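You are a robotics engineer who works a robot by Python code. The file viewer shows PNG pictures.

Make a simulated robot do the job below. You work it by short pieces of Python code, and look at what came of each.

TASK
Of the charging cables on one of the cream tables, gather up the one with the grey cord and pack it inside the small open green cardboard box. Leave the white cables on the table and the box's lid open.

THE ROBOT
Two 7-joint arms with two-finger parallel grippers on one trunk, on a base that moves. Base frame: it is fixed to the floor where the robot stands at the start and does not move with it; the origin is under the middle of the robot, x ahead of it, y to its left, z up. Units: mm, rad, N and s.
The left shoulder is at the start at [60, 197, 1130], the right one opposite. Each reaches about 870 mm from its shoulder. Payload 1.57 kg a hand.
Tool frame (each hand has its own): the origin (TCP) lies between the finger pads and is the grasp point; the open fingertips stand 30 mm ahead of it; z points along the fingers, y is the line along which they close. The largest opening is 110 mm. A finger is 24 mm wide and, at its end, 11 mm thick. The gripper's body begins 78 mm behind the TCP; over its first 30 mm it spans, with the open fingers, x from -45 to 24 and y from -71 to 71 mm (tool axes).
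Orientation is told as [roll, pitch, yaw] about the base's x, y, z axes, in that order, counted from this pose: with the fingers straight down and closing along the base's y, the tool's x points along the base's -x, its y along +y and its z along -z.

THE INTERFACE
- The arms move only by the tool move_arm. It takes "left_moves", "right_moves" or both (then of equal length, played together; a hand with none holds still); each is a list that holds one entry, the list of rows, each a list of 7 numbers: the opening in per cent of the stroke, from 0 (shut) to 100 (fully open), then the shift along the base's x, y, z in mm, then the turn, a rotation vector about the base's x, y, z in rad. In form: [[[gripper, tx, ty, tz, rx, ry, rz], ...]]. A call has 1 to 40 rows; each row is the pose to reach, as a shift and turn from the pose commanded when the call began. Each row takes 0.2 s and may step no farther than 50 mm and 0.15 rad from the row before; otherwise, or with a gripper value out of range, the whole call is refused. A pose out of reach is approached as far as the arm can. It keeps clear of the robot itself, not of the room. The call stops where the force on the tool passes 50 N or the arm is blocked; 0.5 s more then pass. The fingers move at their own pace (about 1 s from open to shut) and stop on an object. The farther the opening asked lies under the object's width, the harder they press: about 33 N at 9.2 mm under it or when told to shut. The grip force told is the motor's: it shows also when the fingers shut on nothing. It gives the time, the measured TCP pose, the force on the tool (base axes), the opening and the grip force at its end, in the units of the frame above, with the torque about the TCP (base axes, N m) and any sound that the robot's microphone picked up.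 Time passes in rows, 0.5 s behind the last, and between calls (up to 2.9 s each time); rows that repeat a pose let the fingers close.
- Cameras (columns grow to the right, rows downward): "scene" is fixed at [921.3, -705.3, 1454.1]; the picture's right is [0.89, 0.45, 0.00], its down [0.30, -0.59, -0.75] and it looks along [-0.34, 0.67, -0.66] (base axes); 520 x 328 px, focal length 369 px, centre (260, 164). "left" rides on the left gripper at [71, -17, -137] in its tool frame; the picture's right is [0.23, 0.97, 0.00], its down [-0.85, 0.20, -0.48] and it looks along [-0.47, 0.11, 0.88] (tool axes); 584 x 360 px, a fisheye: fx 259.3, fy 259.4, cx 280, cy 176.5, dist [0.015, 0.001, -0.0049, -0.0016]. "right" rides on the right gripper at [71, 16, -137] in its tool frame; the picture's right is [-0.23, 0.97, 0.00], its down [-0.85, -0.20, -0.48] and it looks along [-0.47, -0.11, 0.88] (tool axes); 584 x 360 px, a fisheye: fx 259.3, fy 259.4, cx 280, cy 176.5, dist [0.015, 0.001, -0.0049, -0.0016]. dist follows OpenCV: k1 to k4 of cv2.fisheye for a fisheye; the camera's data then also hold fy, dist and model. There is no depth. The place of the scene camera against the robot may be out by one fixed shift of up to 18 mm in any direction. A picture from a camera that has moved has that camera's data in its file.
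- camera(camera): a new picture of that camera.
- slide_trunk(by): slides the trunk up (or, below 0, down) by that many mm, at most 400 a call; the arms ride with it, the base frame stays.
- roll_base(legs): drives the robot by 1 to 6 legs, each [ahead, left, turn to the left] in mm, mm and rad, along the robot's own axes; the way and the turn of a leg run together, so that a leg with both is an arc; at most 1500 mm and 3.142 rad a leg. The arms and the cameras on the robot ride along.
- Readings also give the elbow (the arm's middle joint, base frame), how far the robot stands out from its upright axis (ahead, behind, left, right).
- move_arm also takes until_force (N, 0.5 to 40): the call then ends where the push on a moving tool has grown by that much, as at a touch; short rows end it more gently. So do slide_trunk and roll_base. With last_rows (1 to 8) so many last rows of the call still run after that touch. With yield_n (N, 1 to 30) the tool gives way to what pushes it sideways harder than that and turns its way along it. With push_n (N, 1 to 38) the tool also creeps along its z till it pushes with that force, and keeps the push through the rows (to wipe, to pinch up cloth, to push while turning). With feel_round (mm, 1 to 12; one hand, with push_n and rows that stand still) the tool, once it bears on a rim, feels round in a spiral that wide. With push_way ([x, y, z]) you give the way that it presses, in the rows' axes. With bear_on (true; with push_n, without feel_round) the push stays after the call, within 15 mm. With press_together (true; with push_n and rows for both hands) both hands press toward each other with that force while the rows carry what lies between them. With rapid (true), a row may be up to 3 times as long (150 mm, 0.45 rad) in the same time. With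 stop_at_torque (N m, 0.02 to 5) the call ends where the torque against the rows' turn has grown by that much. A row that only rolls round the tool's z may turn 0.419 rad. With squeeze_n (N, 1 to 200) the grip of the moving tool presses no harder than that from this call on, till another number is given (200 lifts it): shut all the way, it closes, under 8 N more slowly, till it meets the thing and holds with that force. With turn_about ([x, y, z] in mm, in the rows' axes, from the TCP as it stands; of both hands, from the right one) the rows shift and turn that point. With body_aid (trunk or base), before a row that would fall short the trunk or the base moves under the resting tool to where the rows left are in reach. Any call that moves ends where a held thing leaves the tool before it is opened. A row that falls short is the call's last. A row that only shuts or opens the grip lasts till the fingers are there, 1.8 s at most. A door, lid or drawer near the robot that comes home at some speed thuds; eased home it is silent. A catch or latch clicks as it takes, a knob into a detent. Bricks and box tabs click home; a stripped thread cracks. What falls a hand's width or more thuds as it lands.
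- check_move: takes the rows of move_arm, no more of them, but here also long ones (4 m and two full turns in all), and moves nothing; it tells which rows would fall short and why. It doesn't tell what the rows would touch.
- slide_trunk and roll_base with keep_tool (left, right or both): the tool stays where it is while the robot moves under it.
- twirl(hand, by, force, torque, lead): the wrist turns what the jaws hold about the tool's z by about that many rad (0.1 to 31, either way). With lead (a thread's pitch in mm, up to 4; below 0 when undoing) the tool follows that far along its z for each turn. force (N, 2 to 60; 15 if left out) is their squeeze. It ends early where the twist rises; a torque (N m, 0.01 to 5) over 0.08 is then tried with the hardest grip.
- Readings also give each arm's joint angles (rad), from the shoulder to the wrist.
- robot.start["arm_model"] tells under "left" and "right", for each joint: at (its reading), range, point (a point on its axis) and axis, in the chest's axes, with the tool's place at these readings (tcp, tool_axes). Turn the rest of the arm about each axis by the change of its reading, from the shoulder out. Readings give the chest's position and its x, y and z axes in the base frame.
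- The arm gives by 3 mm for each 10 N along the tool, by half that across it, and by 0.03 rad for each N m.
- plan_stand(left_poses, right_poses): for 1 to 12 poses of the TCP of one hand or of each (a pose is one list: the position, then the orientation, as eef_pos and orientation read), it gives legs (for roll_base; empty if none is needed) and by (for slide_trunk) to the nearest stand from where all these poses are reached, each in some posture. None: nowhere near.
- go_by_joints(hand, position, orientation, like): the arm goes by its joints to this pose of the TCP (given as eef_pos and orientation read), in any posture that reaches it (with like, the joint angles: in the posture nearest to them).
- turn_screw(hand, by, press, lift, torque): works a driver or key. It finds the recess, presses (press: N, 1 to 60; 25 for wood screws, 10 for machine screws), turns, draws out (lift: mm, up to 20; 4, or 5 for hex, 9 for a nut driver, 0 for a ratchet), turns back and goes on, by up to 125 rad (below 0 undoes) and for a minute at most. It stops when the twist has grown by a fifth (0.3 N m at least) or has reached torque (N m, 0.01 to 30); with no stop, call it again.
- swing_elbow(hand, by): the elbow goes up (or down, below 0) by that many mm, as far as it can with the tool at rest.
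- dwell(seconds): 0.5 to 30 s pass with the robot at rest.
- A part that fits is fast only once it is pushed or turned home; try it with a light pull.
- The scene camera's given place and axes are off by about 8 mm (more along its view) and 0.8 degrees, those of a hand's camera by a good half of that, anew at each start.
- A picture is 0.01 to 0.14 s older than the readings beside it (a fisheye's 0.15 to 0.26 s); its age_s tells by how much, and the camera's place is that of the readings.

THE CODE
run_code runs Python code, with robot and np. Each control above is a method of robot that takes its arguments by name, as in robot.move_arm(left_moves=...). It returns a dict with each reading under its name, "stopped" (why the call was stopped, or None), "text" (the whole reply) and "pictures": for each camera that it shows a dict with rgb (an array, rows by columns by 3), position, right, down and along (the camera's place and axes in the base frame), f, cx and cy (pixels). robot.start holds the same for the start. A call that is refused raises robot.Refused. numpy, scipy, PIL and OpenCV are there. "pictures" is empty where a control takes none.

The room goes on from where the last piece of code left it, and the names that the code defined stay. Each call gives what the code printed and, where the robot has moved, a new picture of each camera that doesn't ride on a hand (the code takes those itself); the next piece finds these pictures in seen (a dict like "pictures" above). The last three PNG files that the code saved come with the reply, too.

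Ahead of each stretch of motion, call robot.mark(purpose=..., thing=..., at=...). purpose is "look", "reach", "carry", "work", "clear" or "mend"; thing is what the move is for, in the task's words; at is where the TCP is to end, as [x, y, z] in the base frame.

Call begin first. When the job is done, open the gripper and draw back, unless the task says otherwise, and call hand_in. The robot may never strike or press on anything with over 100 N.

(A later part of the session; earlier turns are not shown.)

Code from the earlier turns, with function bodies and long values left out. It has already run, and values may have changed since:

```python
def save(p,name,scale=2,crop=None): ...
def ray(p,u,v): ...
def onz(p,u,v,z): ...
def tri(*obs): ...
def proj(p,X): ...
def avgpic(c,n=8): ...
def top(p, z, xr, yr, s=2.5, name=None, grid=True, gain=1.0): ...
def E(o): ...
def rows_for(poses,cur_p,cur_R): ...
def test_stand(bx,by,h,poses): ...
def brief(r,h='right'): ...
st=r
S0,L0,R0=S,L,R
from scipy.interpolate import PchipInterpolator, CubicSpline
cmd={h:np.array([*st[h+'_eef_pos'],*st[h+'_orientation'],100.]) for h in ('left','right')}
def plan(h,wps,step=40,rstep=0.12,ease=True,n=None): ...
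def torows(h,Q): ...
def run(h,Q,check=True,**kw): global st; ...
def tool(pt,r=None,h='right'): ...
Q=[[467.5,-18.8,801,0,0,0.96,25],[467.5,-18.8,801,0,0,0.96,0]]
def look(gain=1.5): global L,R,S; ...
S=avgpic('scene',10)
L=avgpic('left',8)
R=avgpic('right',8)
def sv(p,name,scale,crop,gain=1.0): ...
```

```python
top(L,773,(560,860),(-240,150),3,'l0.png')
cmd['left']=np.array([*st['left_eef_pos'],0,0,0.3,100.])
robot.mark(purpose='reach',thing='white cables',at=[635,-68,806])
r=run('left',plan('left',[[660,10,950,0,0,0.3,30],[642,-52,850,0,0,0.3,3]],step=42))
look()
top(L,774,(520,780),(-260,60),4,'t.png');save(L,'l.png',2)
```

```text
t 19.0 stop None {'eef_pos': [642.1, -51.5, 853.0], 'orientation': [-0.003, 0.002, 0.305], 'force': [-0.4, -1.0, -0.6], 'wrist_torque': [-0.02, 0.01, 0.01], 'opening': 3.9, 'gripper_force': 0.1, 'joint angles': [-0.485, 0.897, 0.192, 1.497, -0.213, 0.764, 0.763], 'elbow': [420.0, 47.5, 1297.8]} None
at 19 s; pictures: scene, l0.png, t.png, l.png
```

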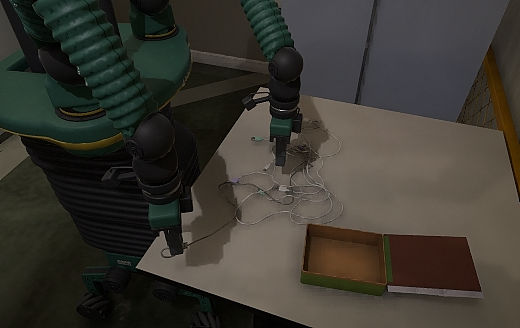

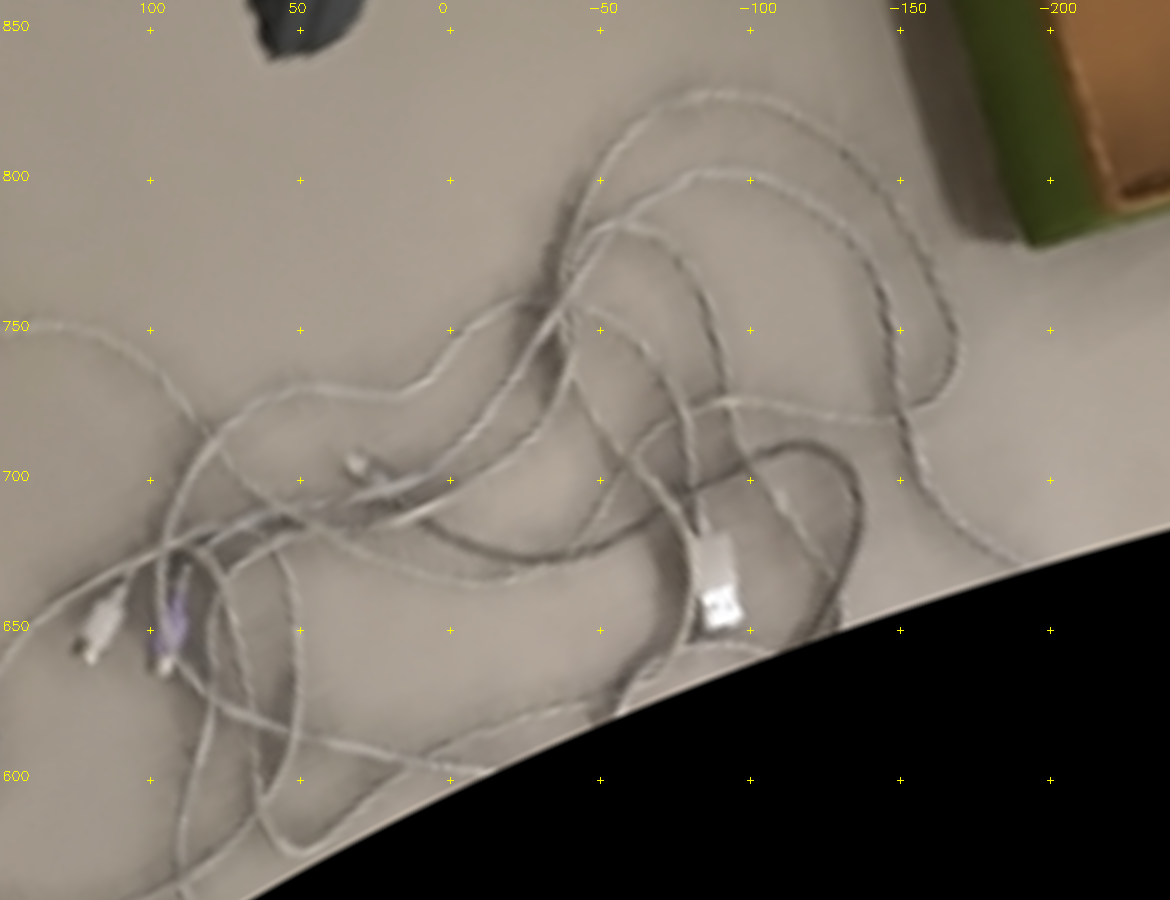

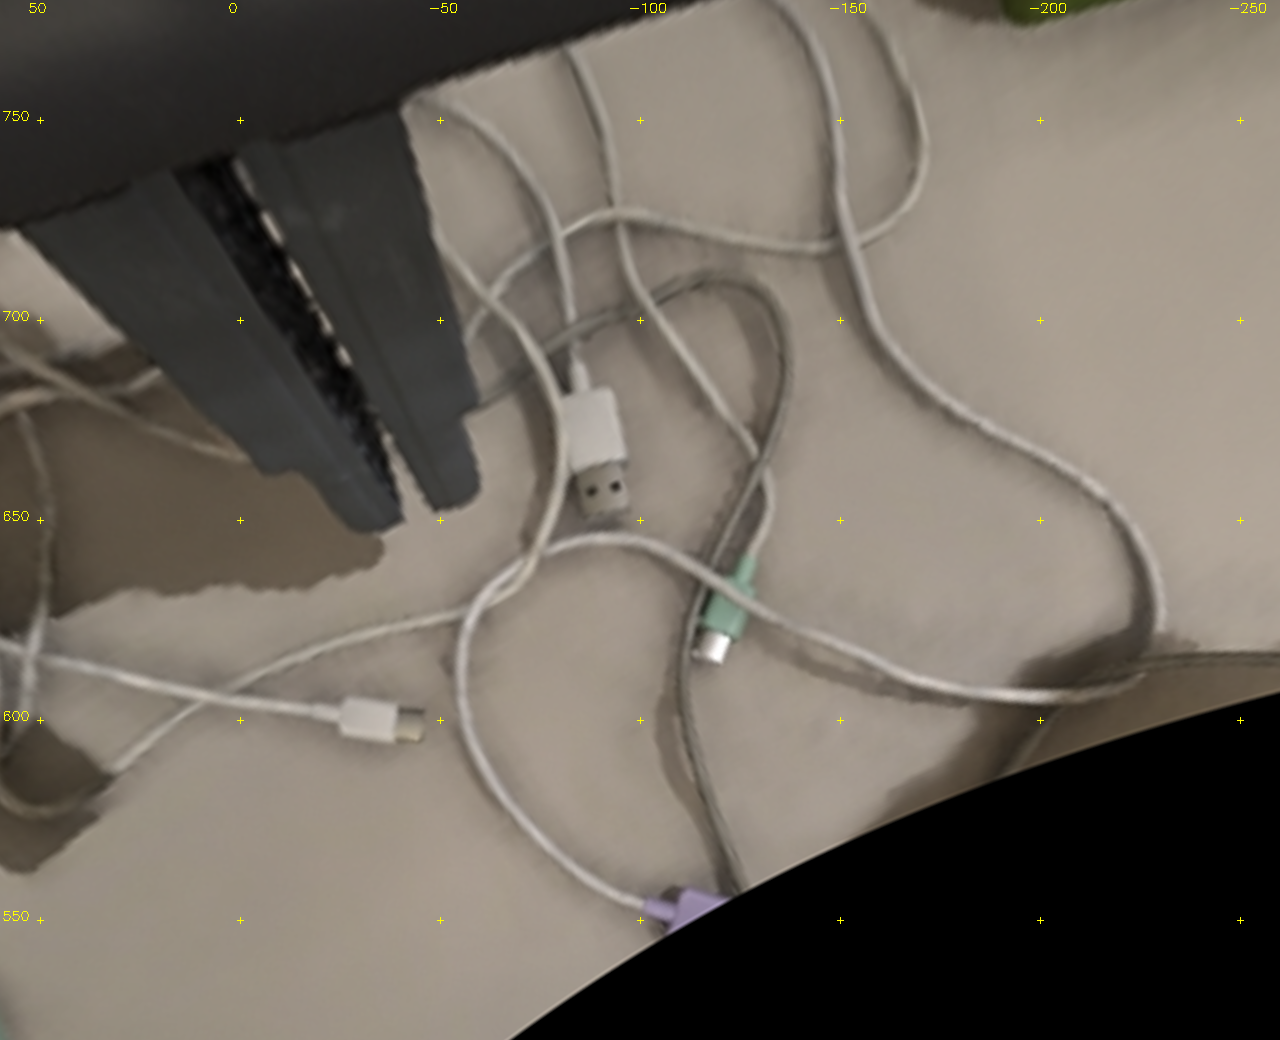

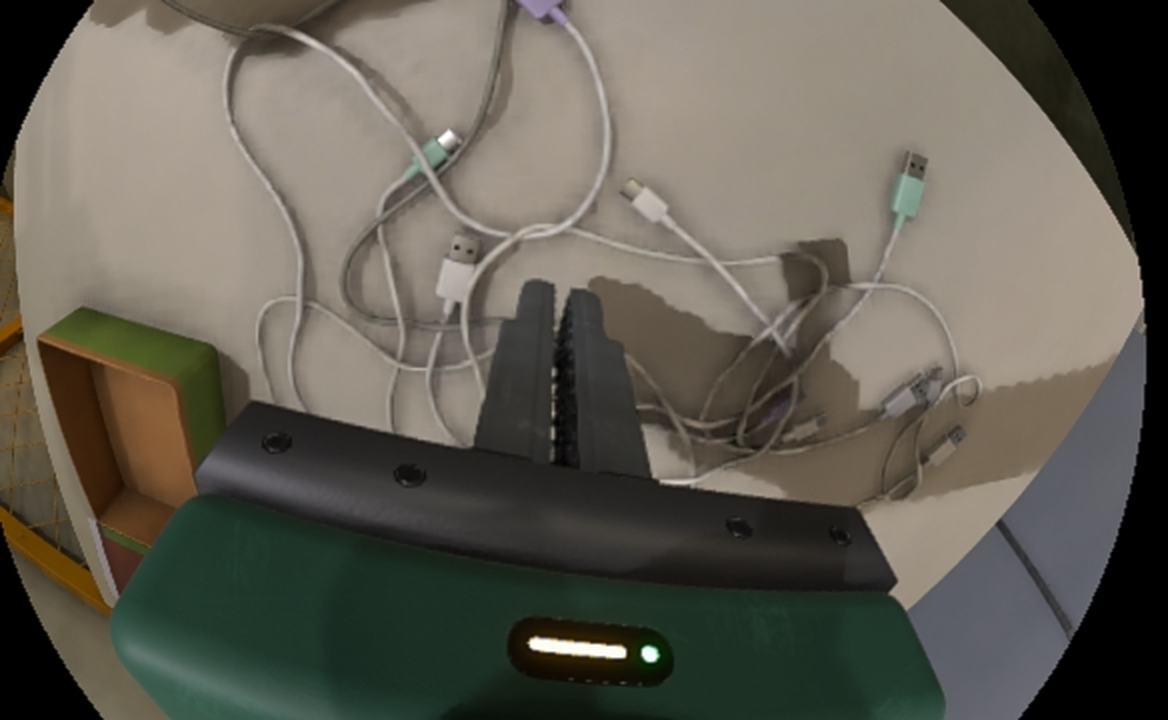

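```python
pr=proj(L,tool([12,0,30],h='left'))[0];print(pr*2+.5)
off=onz(L,*pr,774)-onz(L,281,142,774);print(off)
off=np.clip(off,-4,4)
tx,ty=634+off[0],-66+off[1]
Q=[[tx+5,ty+9,840,0,0,0.3,3],[tx+2,ty+3,828,0,0,0.3,3],[tx,ty,818,0,0,0.3,3]]+[[tx,ty,z,0,0,0.3,3] for z in (813,809,806,804,802,800,798,796,794)]
r=run('left',np.array(Q),until_force=4)
look();save(L,'l.png',2)
```

```text
[566.46802127 275.20451669]
[-4.65286589 -0.7389646   0.        ]
t 22.4 stop stopped in row 10 (left hand): the force on the tool changed by as much as was asked; the commanded pose now lies on the row's line, as far along as the tool got {'eef_pos': [629.5, -66.2, 806.7], 'orientation': [-0.003, 0.002, 0.305], 'force': [-0.3, -1.5, 1.6], 'wrist_torque': [-0.02, 0.03, 0.03], 'opening': 3.9, 'gripper_force': 0.2, 'joint angles': [-0.48, 0.998, 0.25, 1.503, -0.33, 0.679, 0.88], 'elbow': [435.0, 48.4, 1269.5]} None
at 22 s; pictures: scene, l.png
```

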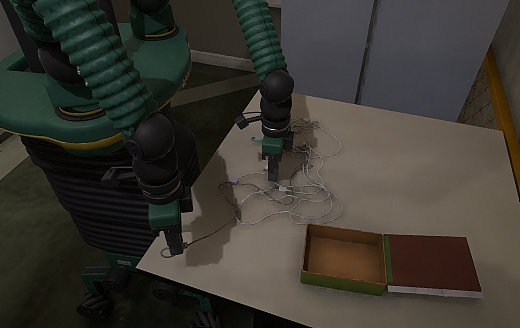

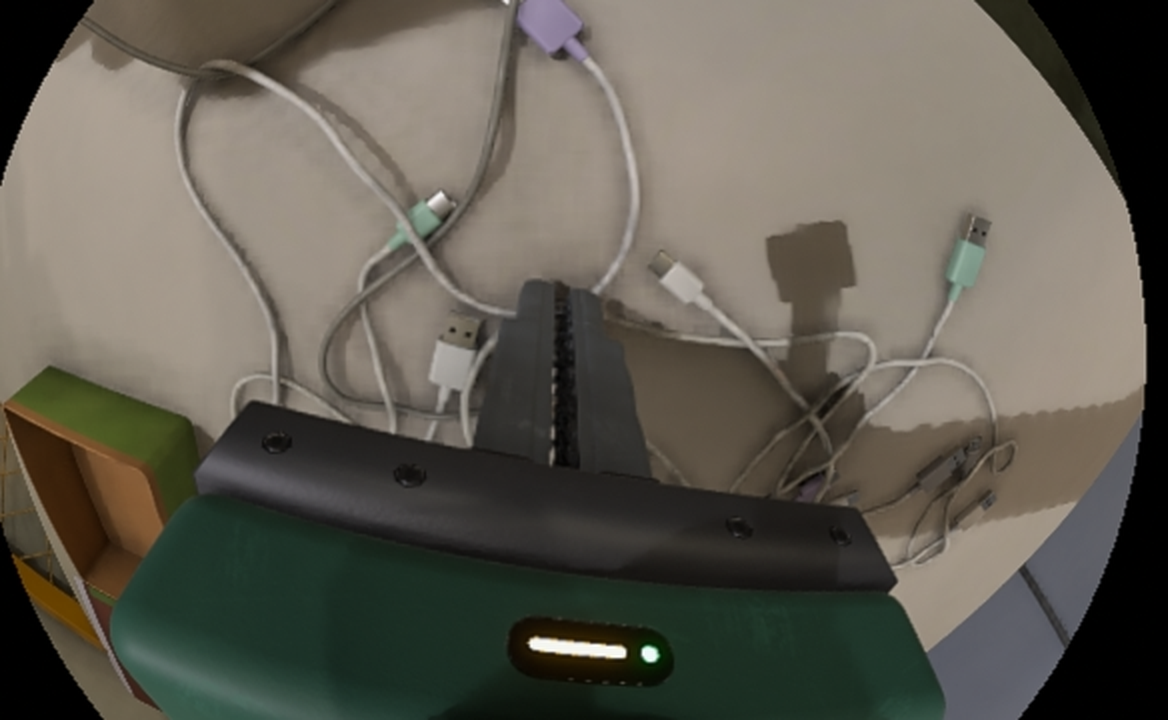

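```python
robot.mark(purpose='work',thing='white cables',at=[630,-66,806])
r=robot.move_arm(left_moves=[[[3,0,0,0,0,0,0]]*2],push_n=5,bear_on=True);brief(r,'left')
robot.mark(purpose='work',thing='charging cable with the grey cord',at=[625,-600,960])
r=run('right',plan('right',[[625,-600,960,0,-0.25,0.2,0]],step=22))
brief(st,'left')
look();save(L,'l.png',2)
top(S,772,(420,860),(-450,260),1.9,'t.png',gain=1.5)
```

```text
t 22.9 stop None {'eef_pos': [629.4, -66.2, 806.5], 'orientation': [-0.003, 0.002, 0.305], 'force': [0.3, 0.2, 2.9], 'mean force': [-0.16, -0.06, 2.85], 'still pressing with': 5, 'wrist_torque': [0.01, -0.04, 0.0], 'opening': 3.9, 'gripper_force': 0.4, 'joint angles': [-0.48, 0.998, 0.248, 1.504, -0.33, 0.677, 0.88], 'elbow': [435.0, 48.4, 1269.5]} None
t 26.0 stop None {'eef_pos': [623.8, -599.2, 959.5], 'orientation': [-0.002, -0.253, 0.201], 'force': [-0.2, 0.8, 0.0], 'wrist_torque': [0.02, -0.04, -0.02], 'opening': 14.7, 'gripper_force': 19.0, 'joint angles': [1.593, 0.597, 0.548, 1.78, -0.124, 0.705, -0.956], 'elbow': [354.6, -457.6, 1371.0]} None
t 26.0 stop None {'eef_pos': [629.8, -66.1, 806.4], 'orientation': [-0.003, 0.0, 0.305], 'force': [-0.7, -0.2, 4.5], 'still pressing with': 5, 'wrist_torque': [-0.07, 0.01, 0.03], 'opening': 4.5, 'gripper_force': 0.4, 'joint angles': [-0.478, 0.998, 0.248, 1.504, -0.33, 0.675, 0.88], 'elbow': [435.0, 48.4, 1269.5]} None
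at 26 s; pictures: scene, l.png, t.png
```

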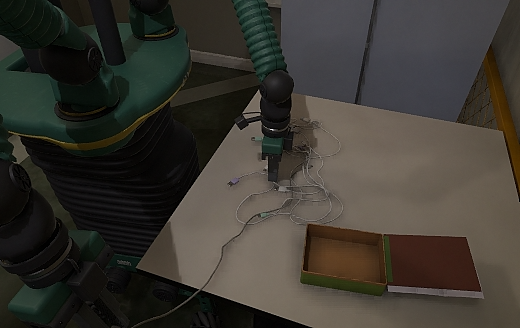

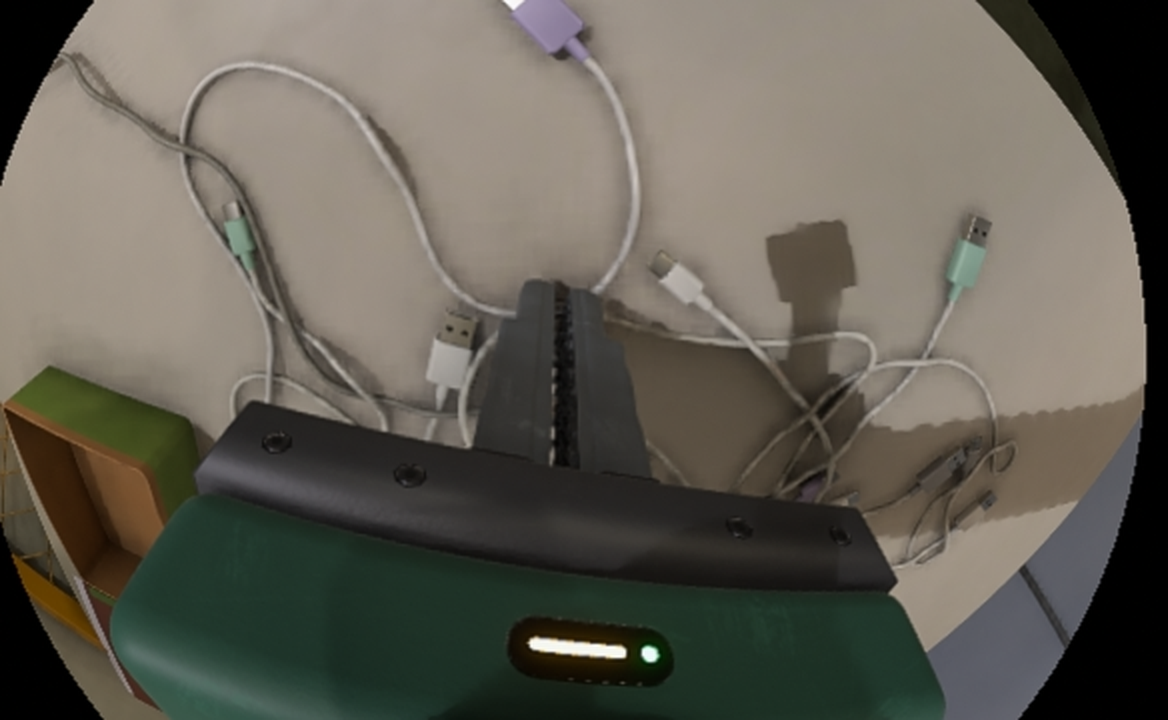

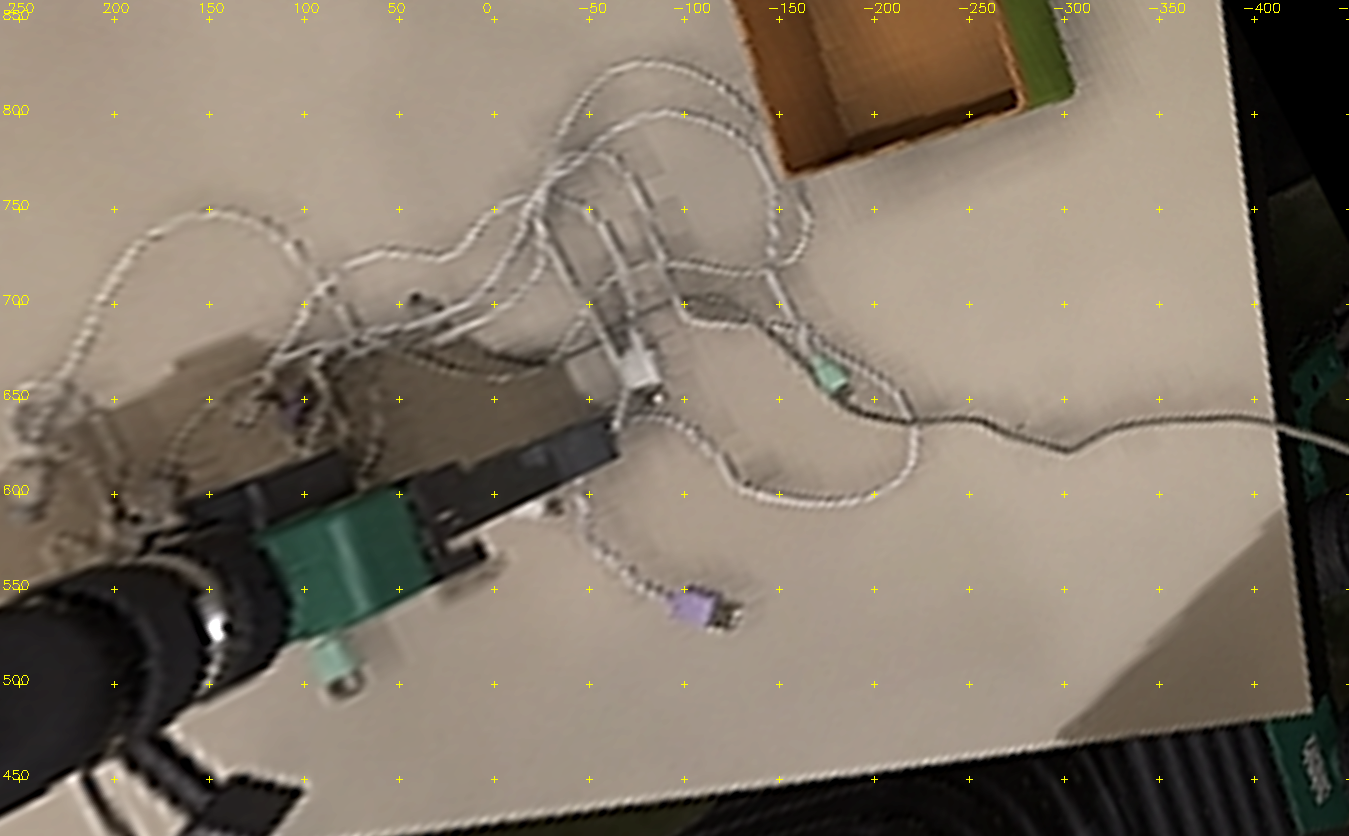

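```python
robot.mark(purpose='work',thing='charging cable with the grey cord',at=[670,-670,1120])
r=run('right',plan('right',[[670,-670,1120,0,-0.6,0.0,0]],step=20))
look();save(L,'l.png',2)
top(S,772,(420,860),(-450,260),1.9,'t.png',gain=1.5)
```

```text
t 28.9 stop None {'eef_pos': [671.4, -668.3, 1117.7], 'orientation': [-0.002, -0.599, 0.004], 'force': [-1.3, -0.1, 0.3], 'wrist_torque': [-0.02, 0.0, -0.02], 'opening': 14.7, 'gripper_force': 19.7, 'joint angles': [1.81, 0.546, 0.735, 1.475, 0.147, 0.864, -1.0], 'elbow': [314.7, -450.4, 1381.6]} None
at 30 s; pictures: scene, l.png, t.png
```

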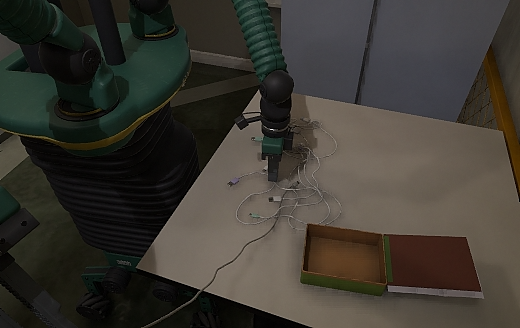

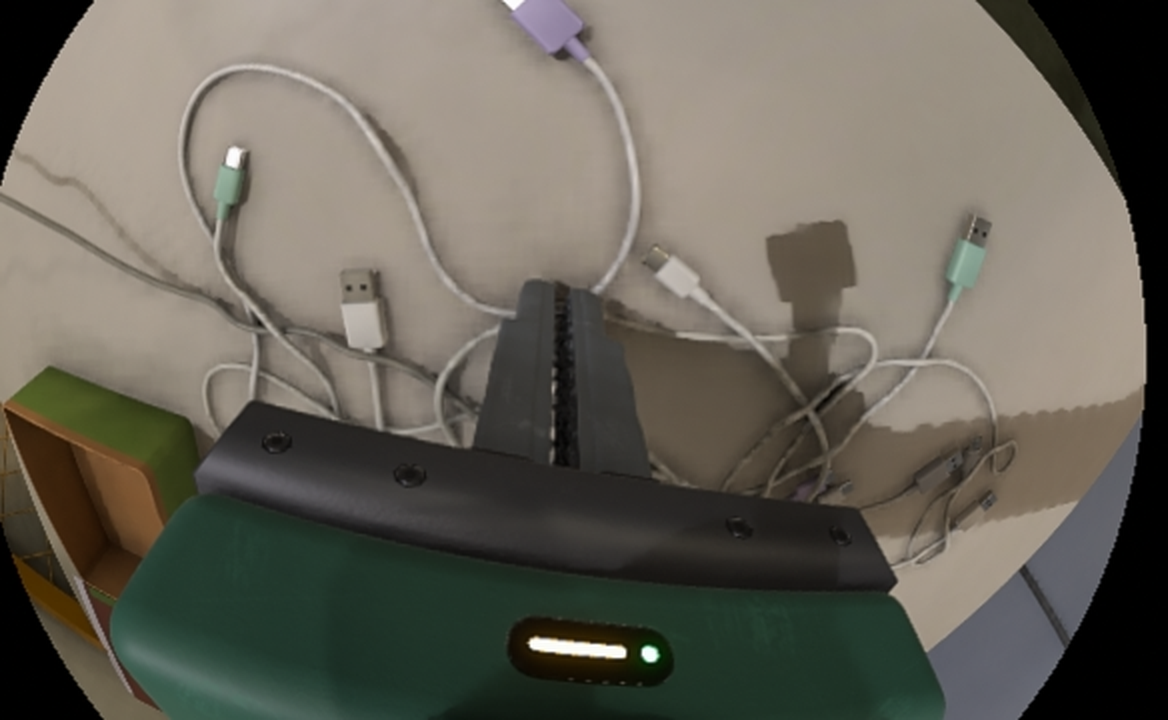

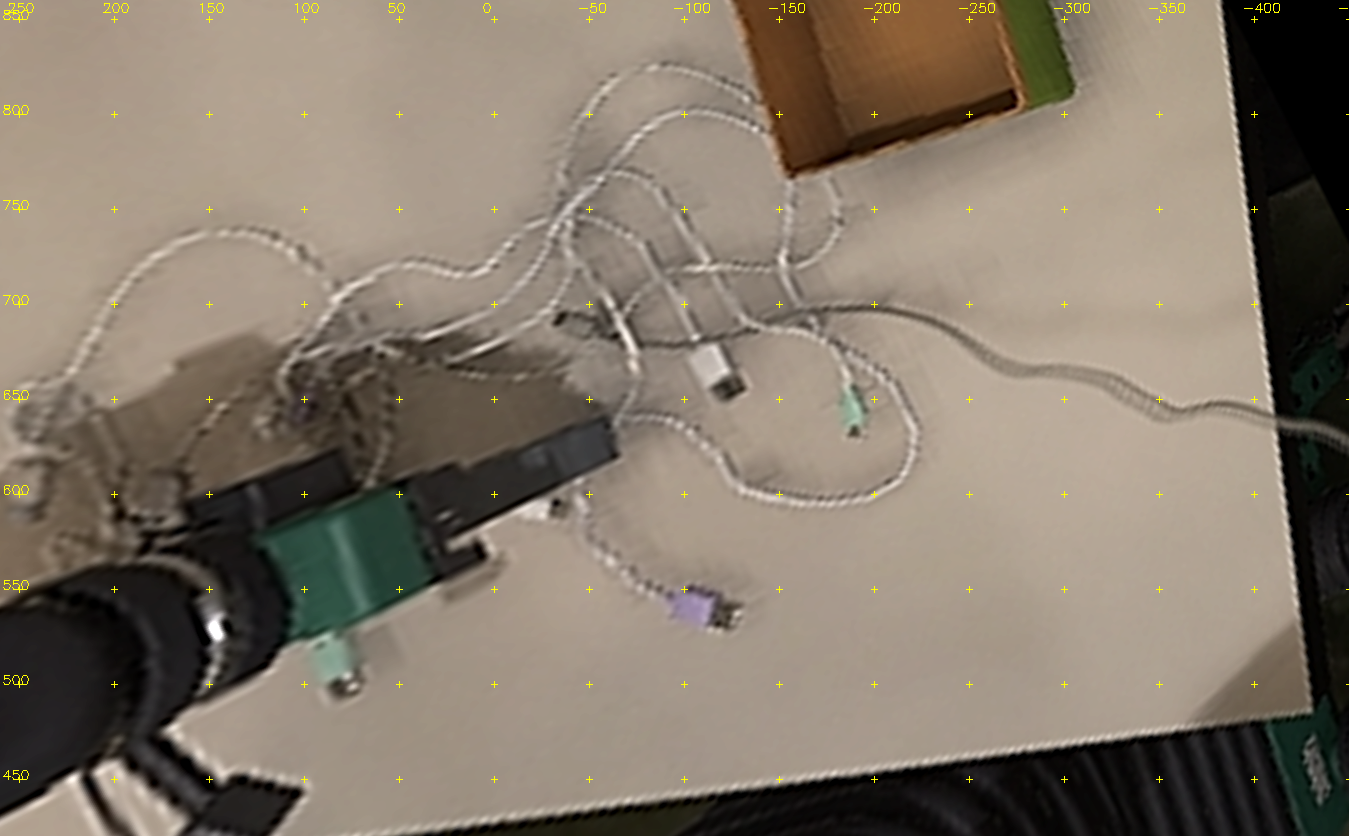

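```python
robot.mark(purpose='work',thing='charging cable with the grey cord',at=[690,-650,1290])
r=run('right',plan('right',[[690,-650,1290,0,-0.95,-0.1,0]],step=20))
look();save(L,'l.png',2)
top(S,772,(420,860),(-450,260),1.9,'t.png',gain=1.5)
```

```text
t 32.1 stop None {'eef_pos': [689.8, -647.0, 1291.5], 'orientation': [-0.011, -0.951, -0.096], 'force': [-0.3, 0.4, -0.5], 'wrist_torque': [0.02, -0.01, 0.02], 'opening': 14.7, 'gripper_force': 19.2, 'joint angles': [1.974, 0.286, 0.82, 1.449, 0.599, 0.878, -1.091], 'elbow': [294.8, -383.1, 1423.0]} None
at 33 s; pictures: scene, l.png, t.png
```

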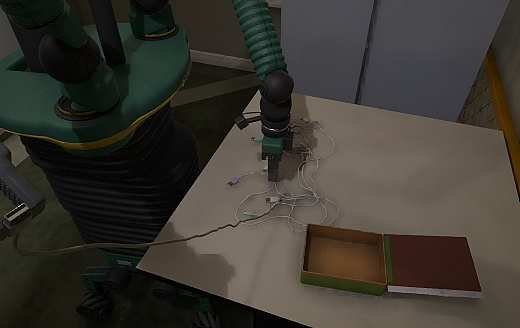

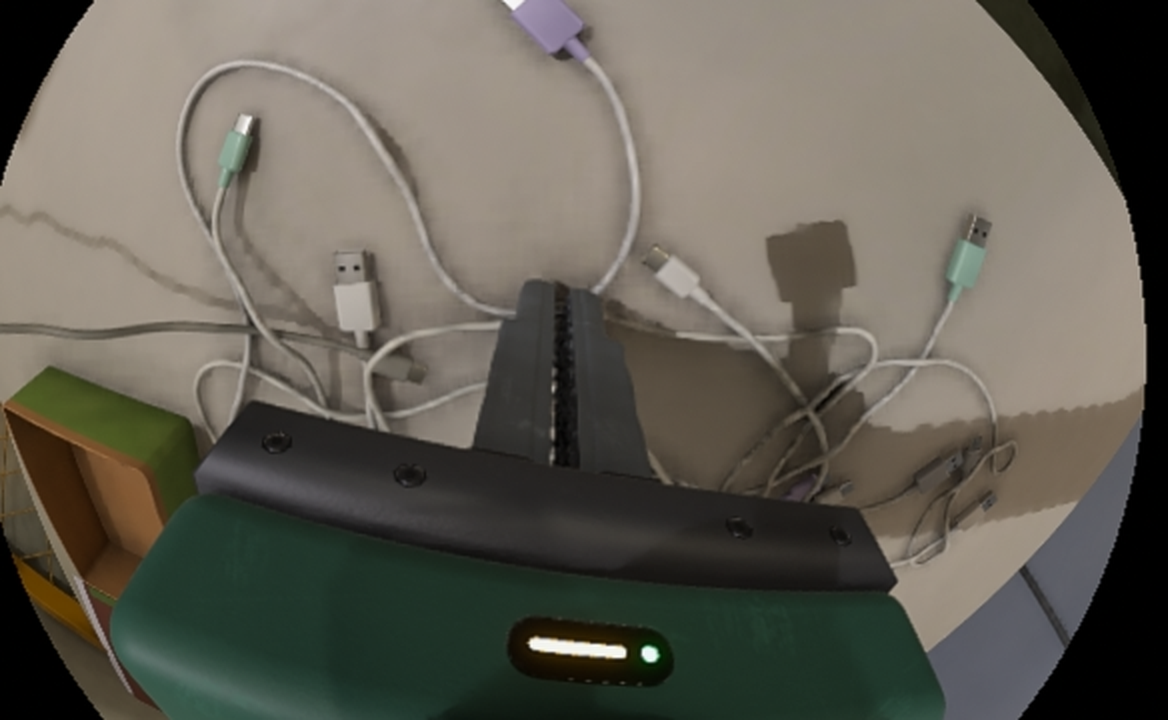

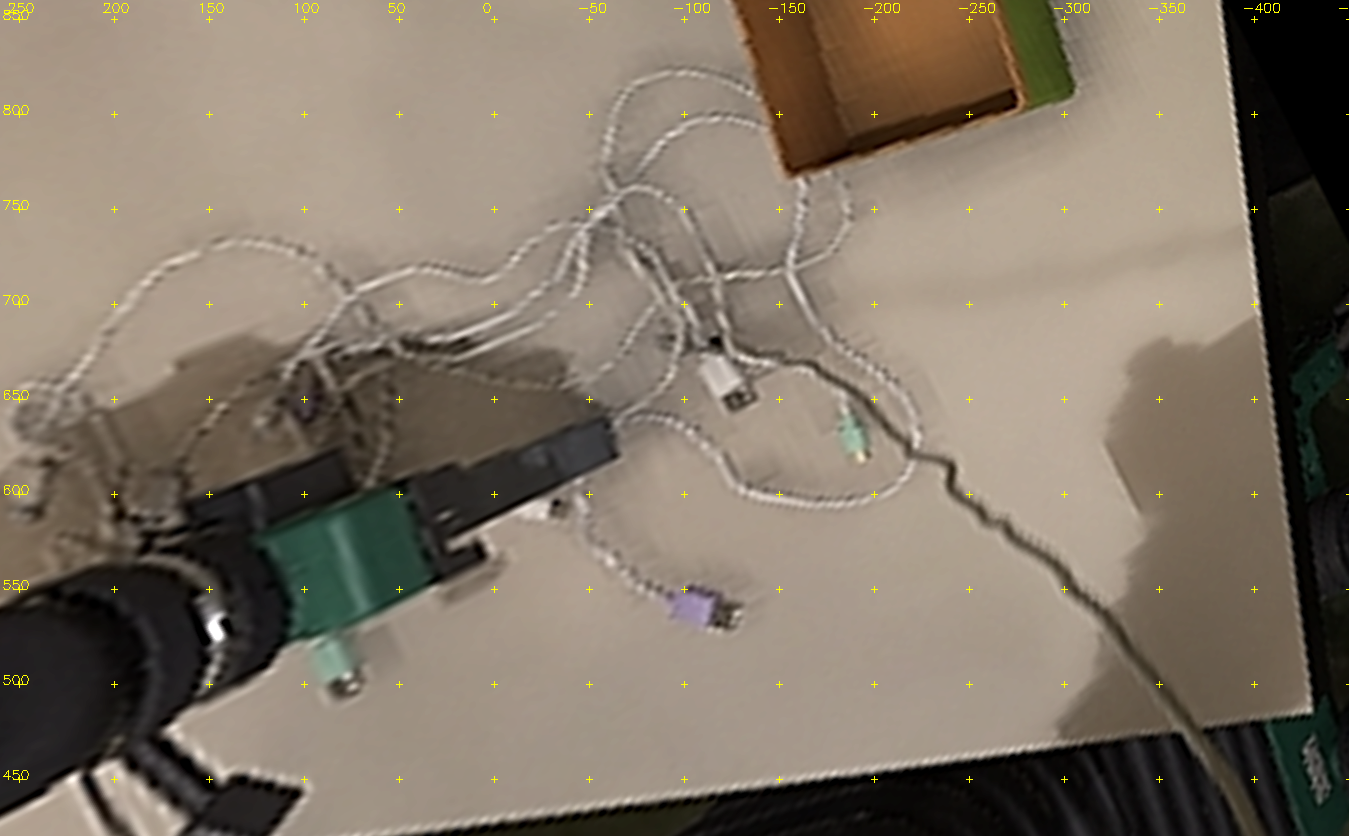

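```python
robot.mark(purpose='work',thing='charging cable with the grey cord',at=[710,-610,1410])
r=run('right',plan('right',[[710,-610,1410,0,-1.15,-0.1,0]],step=20))
look();save(L,'l.png',2)
top(S,772,(420,860),(-450,260),1.9,'t.png',gain=1.5)
```

```text
t 34.8 stop None {'eef_pos': [709.3, -609.2, 1407.2], 'orientation': [-0.008, -1.157, -0.09], 'force': [1.0, 0.1, -0.6], 'wrist_torque': [-0.02, 0.0, 0.02], 'opening': 14.7, 'gripper_force': 19.5, 'joint angles': [1.948, 0.164, 0.782, 1.321, 0.817, 0.942, -1.059], 'elbow': [298.5, -347.3, 1434.0]} None
at 36 s; pictures: scene, l.png, t.png
```

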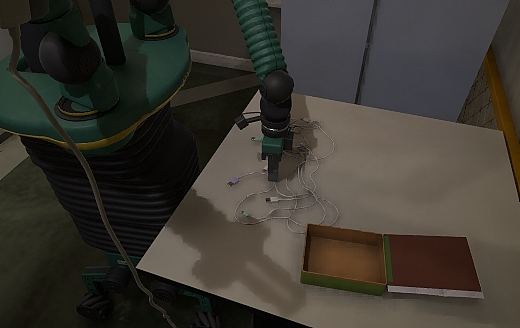

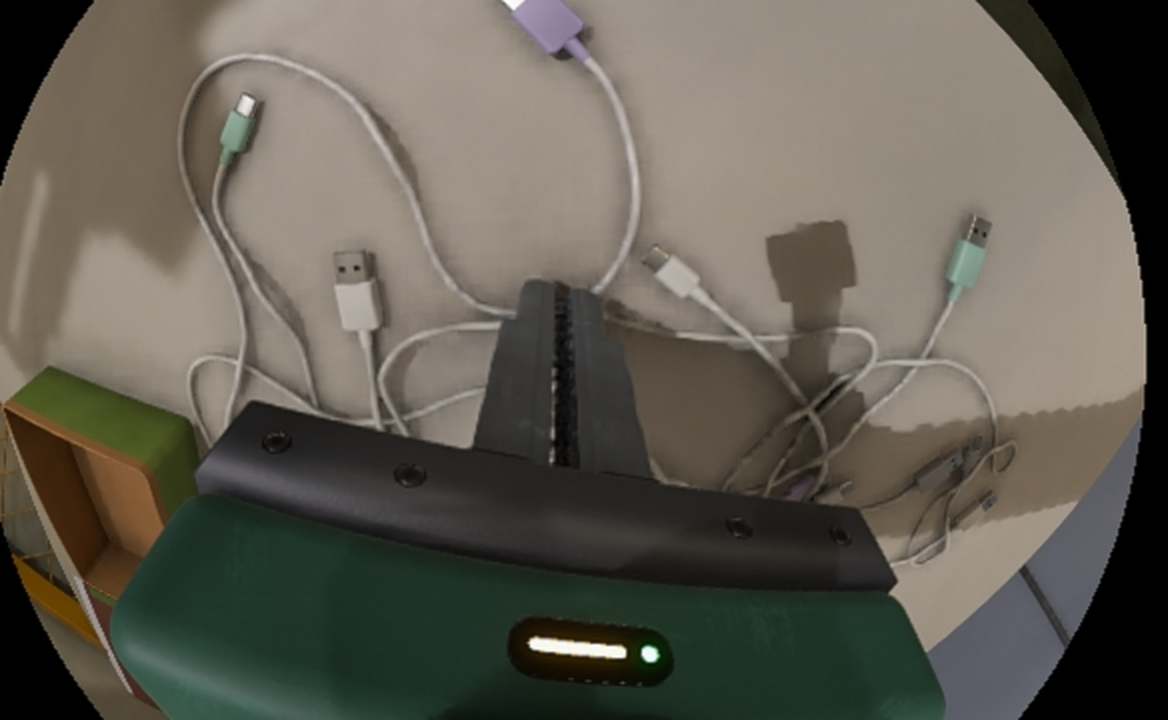

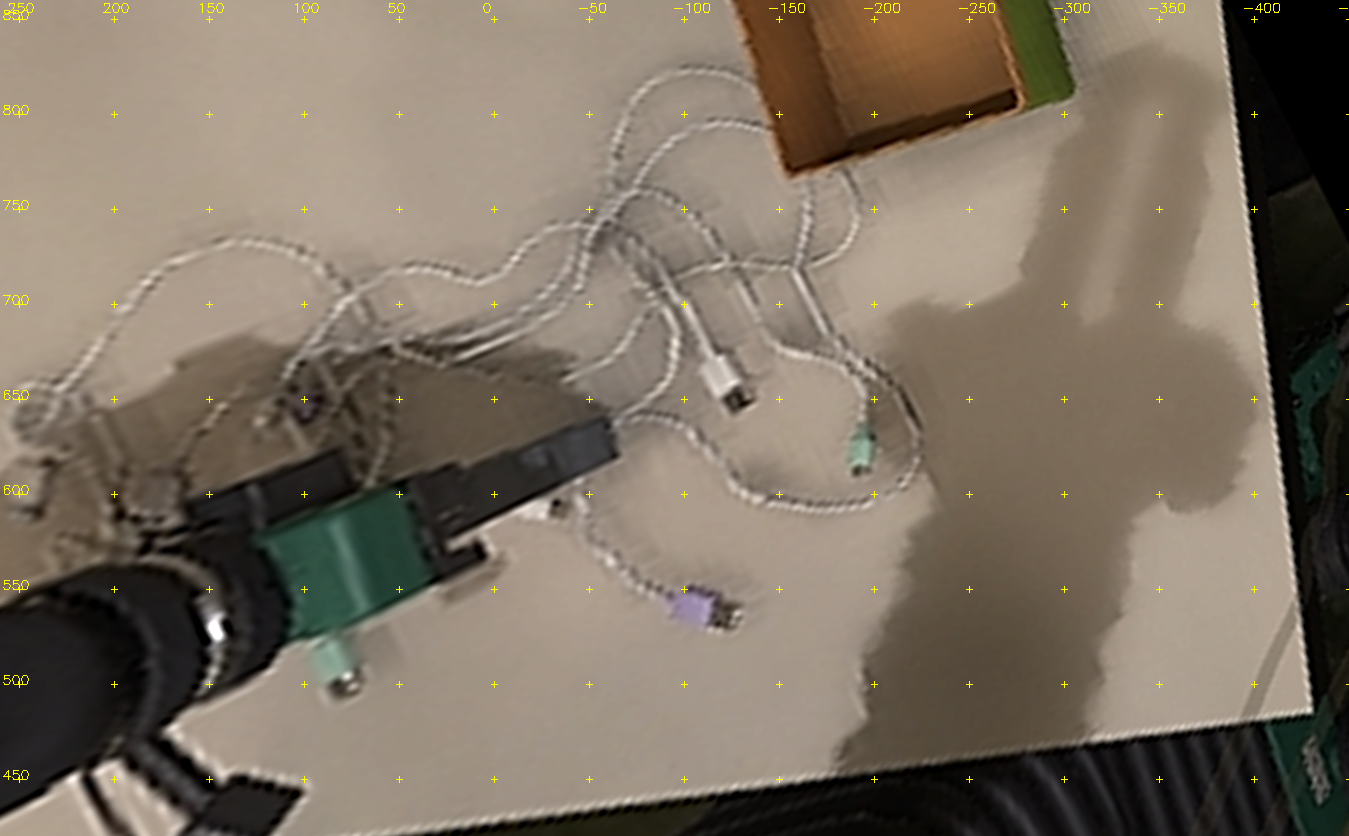

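```python
px=[(720,1003),(750,1028),(790,1040),(840,1025),(880,975),(915,900),(965,820),(995,750),(985,700),(950,660),(900,637),(850,638),(790,675),(755,730),(720,790),(680,818),(645,828),(618,815),(622,780),(660,745),(730,703),(800,655),(880,605),(960,553),(1000,505),(1000,465),(965,440),(920,438),(860,460),(790,483),(730,484),(680,466),(630,430),(585,392)]
px=np.array(px)/2.6;print(np.linalg.norm(np.diff(px,axis=0),axis=1).sum())
cmd['left']=np.array([629.8,-66.2,806.4,0,0,0.3,3])
Qr=plan('right',[[770,-545,1570,0,-1.45,-0.1,0],[820,-400,1640,0,-1.6,-0.05,0]],step=28)
Ql=plan('left',[[632,-66,840,0,-0.05,0.3,3],[680,-85,925,0,-0.8,0.3,3]],n=len(Qr))
print(len(Qr),robot.check_move(left_moves=torows('left',Ql),right_moves=torows('right',Qr))['text'])
Q2=plan('right',[[770,-545,1570,0,-1.45,-0.1,0],[820,-400,1640,0,-1.6,-0.05,0],[843,-226,1645,0,-1.6,0.08,0]],step=28)
print(robot.check_move(right_moves=torows('right',Q2))['text'])
```

```text
763.3745087681518
16 every row is in reach
every row is in reach
at 39 s; pictures: scene
```

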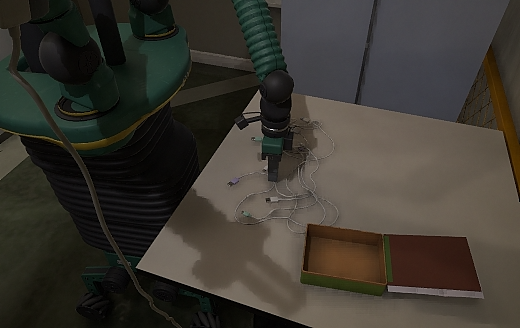

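```python
def plan2(h,wps,N,ramp=7,step=40,rstep=0.12):
    W=np.array([cmd[h]]+[list(w) for w in wps],float)
    d=[max(np.linalg.norm(b[:3]-a[:3])/step,(E(b[3:6])*E(a[3:6]).inv()).magnitude()/rstep,1e-3) for a,b in zip(W[:-1],W[1:])]
    t=np.r_[0,np.cumsum(d)];f=PchipInterpolator(t,W,axis=0)
    i=np.arange(N)+.5;w=np.minimum(1,np.minimum(i,N-i)/ramp)
    return f(np.cumsum(w)/w.sum()*t[-1])
def run2(Ql,Qr,**kw):
    global st
    a=dict(left_moves=torows('left',Ql),right_moves=torows('right',Qr))
    c=robot.check_move(**a)['text']
    if 'would fall short' in c: print('CHECK',c);return
    r=robot.move_arm(**a,**kw);st=r
    for h,Q in (('left',Ql),('right',Qr)):
        cmd[h]=np.array([*r[h+'_eef_pos'],*r[h+'_orientation'],Q[-1][6]]) if r['stopped'] else np.array(Q[-1],float)
        brief(r,h)
    return r
Qr=plan2('right',[[770,-540,1580,0,-1.42,-0.1,0],[815,-400,1620,0,-1.5,-0.03,0],[843,-226,1620,0,-1.5,0.08,0]],24,7.5)
Ql=plan2('left',[[632,-66,840,0,-0.05,0.3,3],[680,-85,925,0,-0.8,0.3,3]],14,2)
Ql=np.vstack([Ql,np.repeat(Ql[-1:],10,0)])
robot.mark(purpose='carry',thing='charging cable with the grey cord',at=[843,-226,1620])
r=run2(Ql,Qr)
def snap():
    global S,L,R
    S,L,R=[robot.camera(camera=c)['pictures'][c] for c in ('scene','left','right')]
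snap();save(L,'l.png',2);sv(S,'s.png',3,(200,0,520,328),1.6)
```

```text
t 45.3 stop None {'eef_pos': [679.8, -85.3, 922.2], 'orientation': [0.004, -0.796, 0.297], 'force': [0.7, -0.4, 0.0], 'wrist_torque': [0.01, 0.04, 0.0], 'opening': 4.6, 'gripper_force': 0.0, 'joint angles': [-0.454, 0.819, 0.572, 1.866, -1.794, 0.923, 2.264], 'elbow': [403.1, 49.5, 1321.5]} None
t 45.3 stop None {'eef_pos': [843.3, -224.4, 1619.7], 'orientation': [0.002, -1.5, 0.074], 'force': [-0.9, 0.8, 0.2], 'wrist_torque': [0.0, 0.02, -0.02], 'opening': 14.7, 'gripper_force': 19.0, 'joint angles': [0.635, 0.197, 0.62, 0.778, -0.325, 0.702, 0.148], 'elbow': [370.1, -281.7, 1428.0]} None
at 46 s; pictures: scene, l.png, s.png
```

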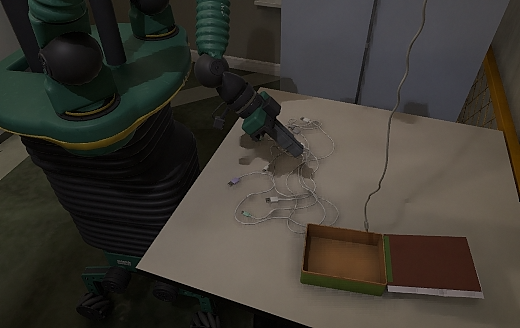

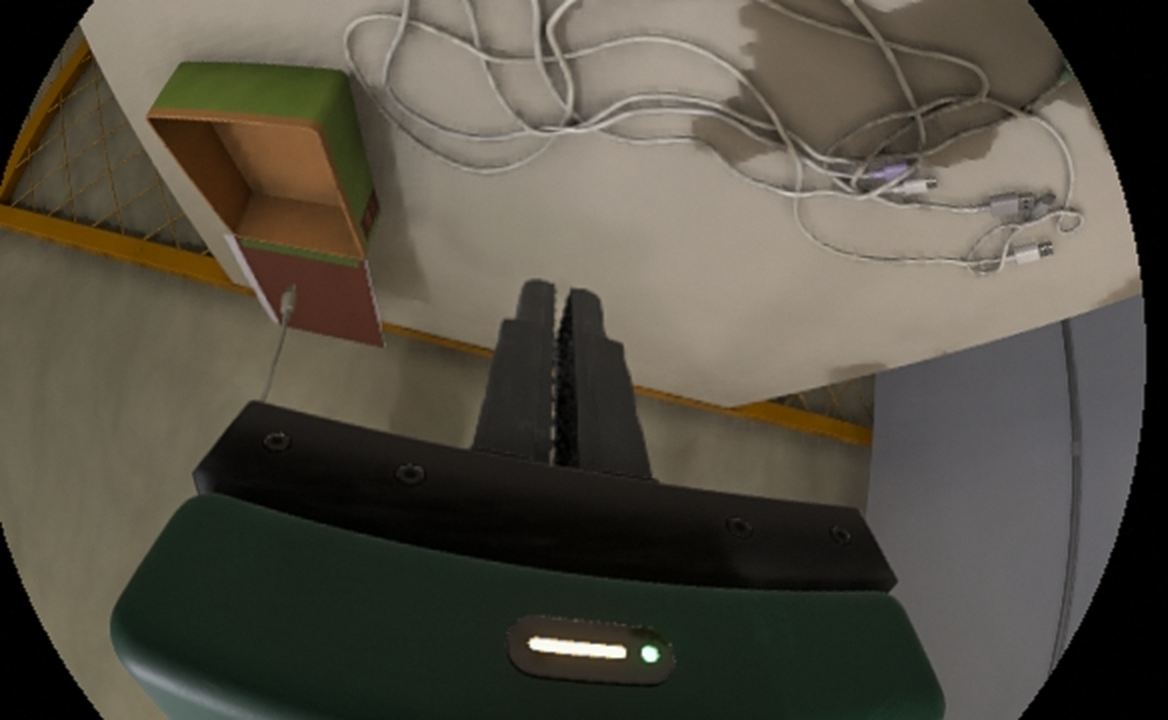

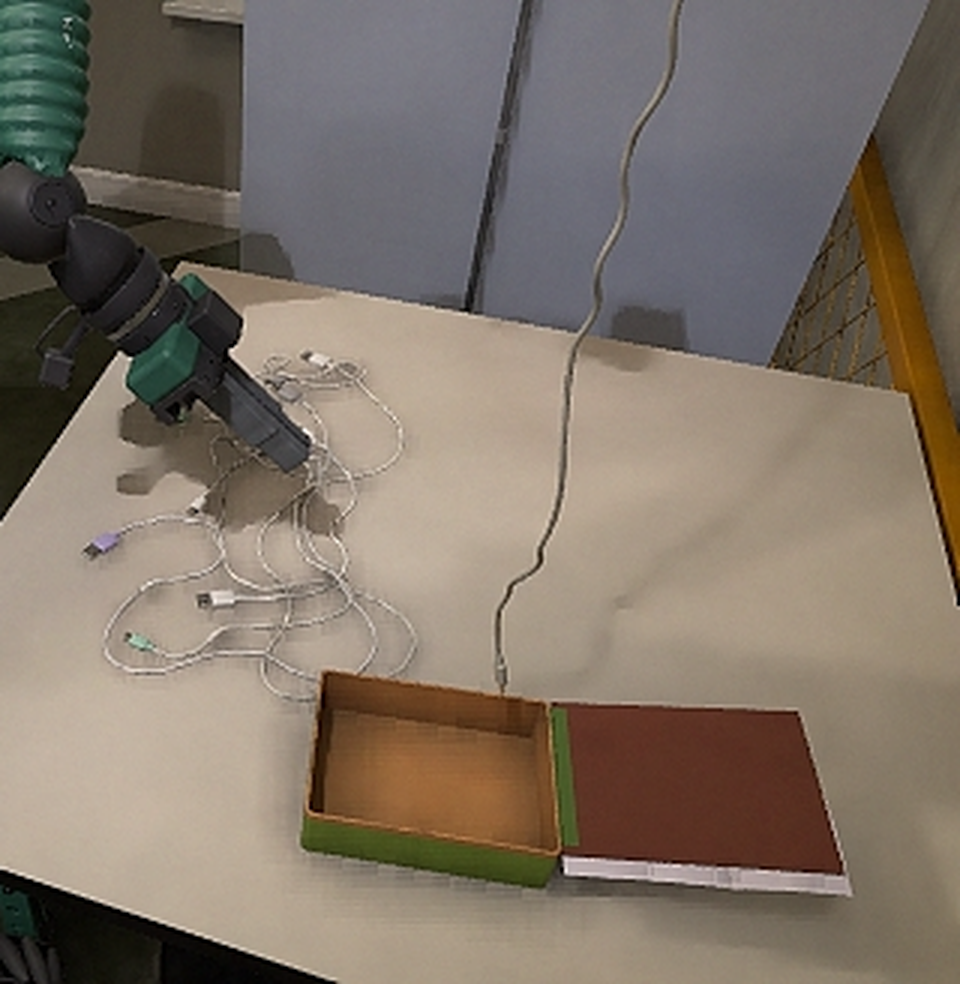

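```python
def s3(u,v): return (S,200+u/3-.33,v/3-.33)
def l2(u,v): return (L,u/2-.25,v/2-.25)
print('tail',tri(s3(503,692),l2(293,285)))
C=[tri(s3(322,672),l2(322,120)),tri(s3(550,703),l2(365,259)),tri(s3(560,853),l2(232,236)),tri(s3(305,813),l2(148,115))]
for c in C: print(c)
print(np.mean([c[0] for c in C],0))
snap();save(L,'l.png',4,(50,0,250,230));sv(S,'s.png',4,(280,100,440,310),1.6)
```

```text
tail (array([ 901.5, -192.4,  863.1]), [np.float64(1.6), np.float64(1.6)])
(array([ 775.5, -192. ,  813.6]), [np.float64(2.4), np.float64(2.4)])
(array([ 932.3, -148.7,  817.9]), [np.float64(2.5), np.float64(2.5)])
(array([ 964.5, -265.6,  819.8]), [np.float64(2.4), np.float64(2.4)])
(array([ 810.4, -307.1,  816.7]), [np.float64(0.0), np.float64(0.0)])
[ 870.675 -228.35   817.   ]
at 46 s; pictures: l.png, s.png
```

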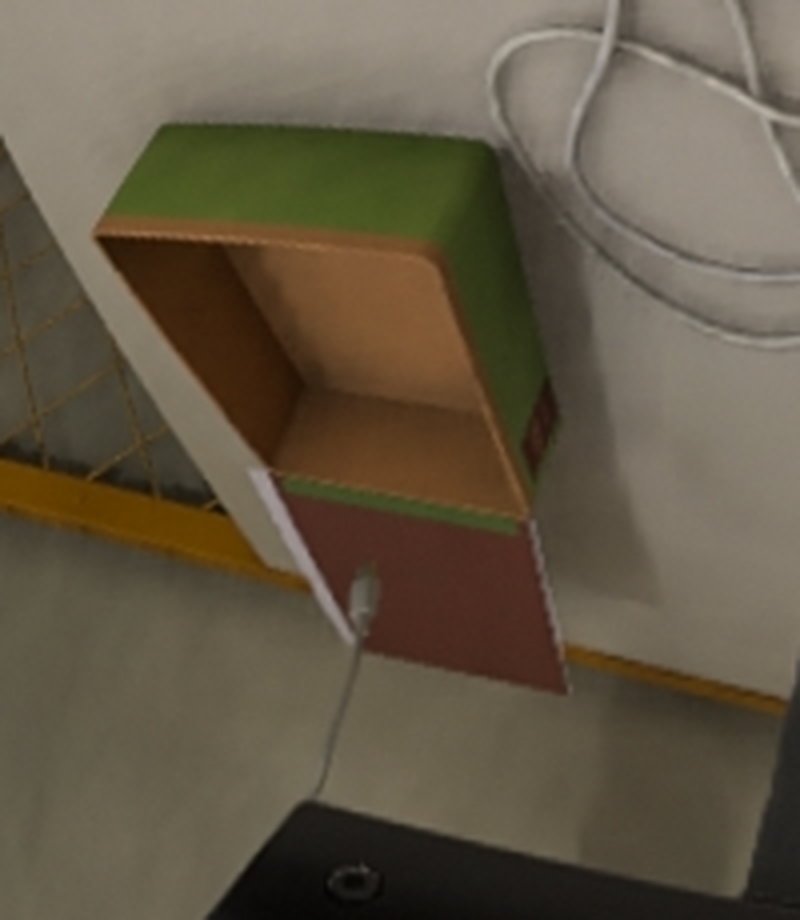

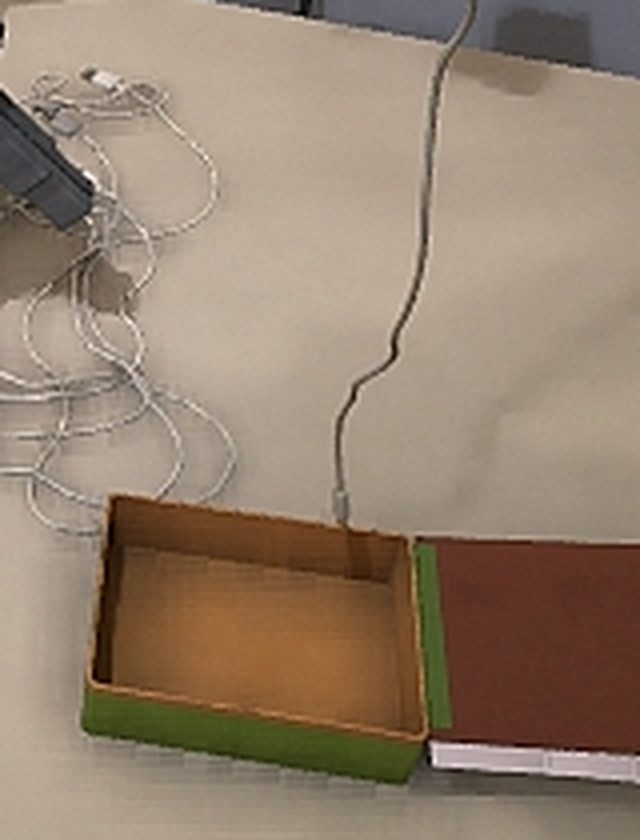

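```python
BC=np.array([871.,-228]);U=np.array([.963,.27]);V=np.array([-.27,.963])
def loc(X): X=np.array(X);return np.array([(X[:2]-BC)@U,(X[:2]-BC)@V,X[2]]).round(0)
def hang(u,v,z,g=0):
    p=np.interp(z,[810,900,1000,1200,1400,1620],[-.25,-.5,-.8,-1.15,-1.35,-1.5]);yw=np.interp(z,[900,1620],[.27,.08])
    d=np.array([np.cos(yw),np.sin(yw)])
    xy=BC+u*U+v*V+d*(28*np.sin(p)+35*np.cos(p))
    return [xy[0],xy[1],z,0,p,yw,g]
print(hang(0,0,1620))
robot.mark(purpose='carry',thing='charging cable with the grey cord',at=[float(x) for x in hang(-22,0,1420)[:3]])
r=run('right',plan2('right',[hang(3,-3,1528),hang(-15,-5,1475),hang(-22,0,1420)],16,3))
def show():
    snap();save(L,'l.png',4,(40,0,260,230));sv(S,'s.png',5,(270,120,440,310),1.7)
show()
```

```text
[np.float64(845.6273519853439), np.float64(-230.03415322070407), 1620, 0, np.float64(-1.5), np.float64(0.08), 0]
t 50.6 stop None {'eef_pos': [828.2, -234.0, 1420.0], 'orientation': [0.002, -1.368, 0.13], 'force': [-0.4, -0.5, 0.2], 'wrist_torque': [0.0, -0.01, 0.01], 'opening': 14.7, 'gripper_force': 19.1, 'joint angles': [0.716, -0.122, 0.387, 1.709, 0.782, 0.239, -0.754], 'elbow': [276.1, -255.7, 1444.5]} None
at 51 s; pictures: scene, l.png, s.png
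```

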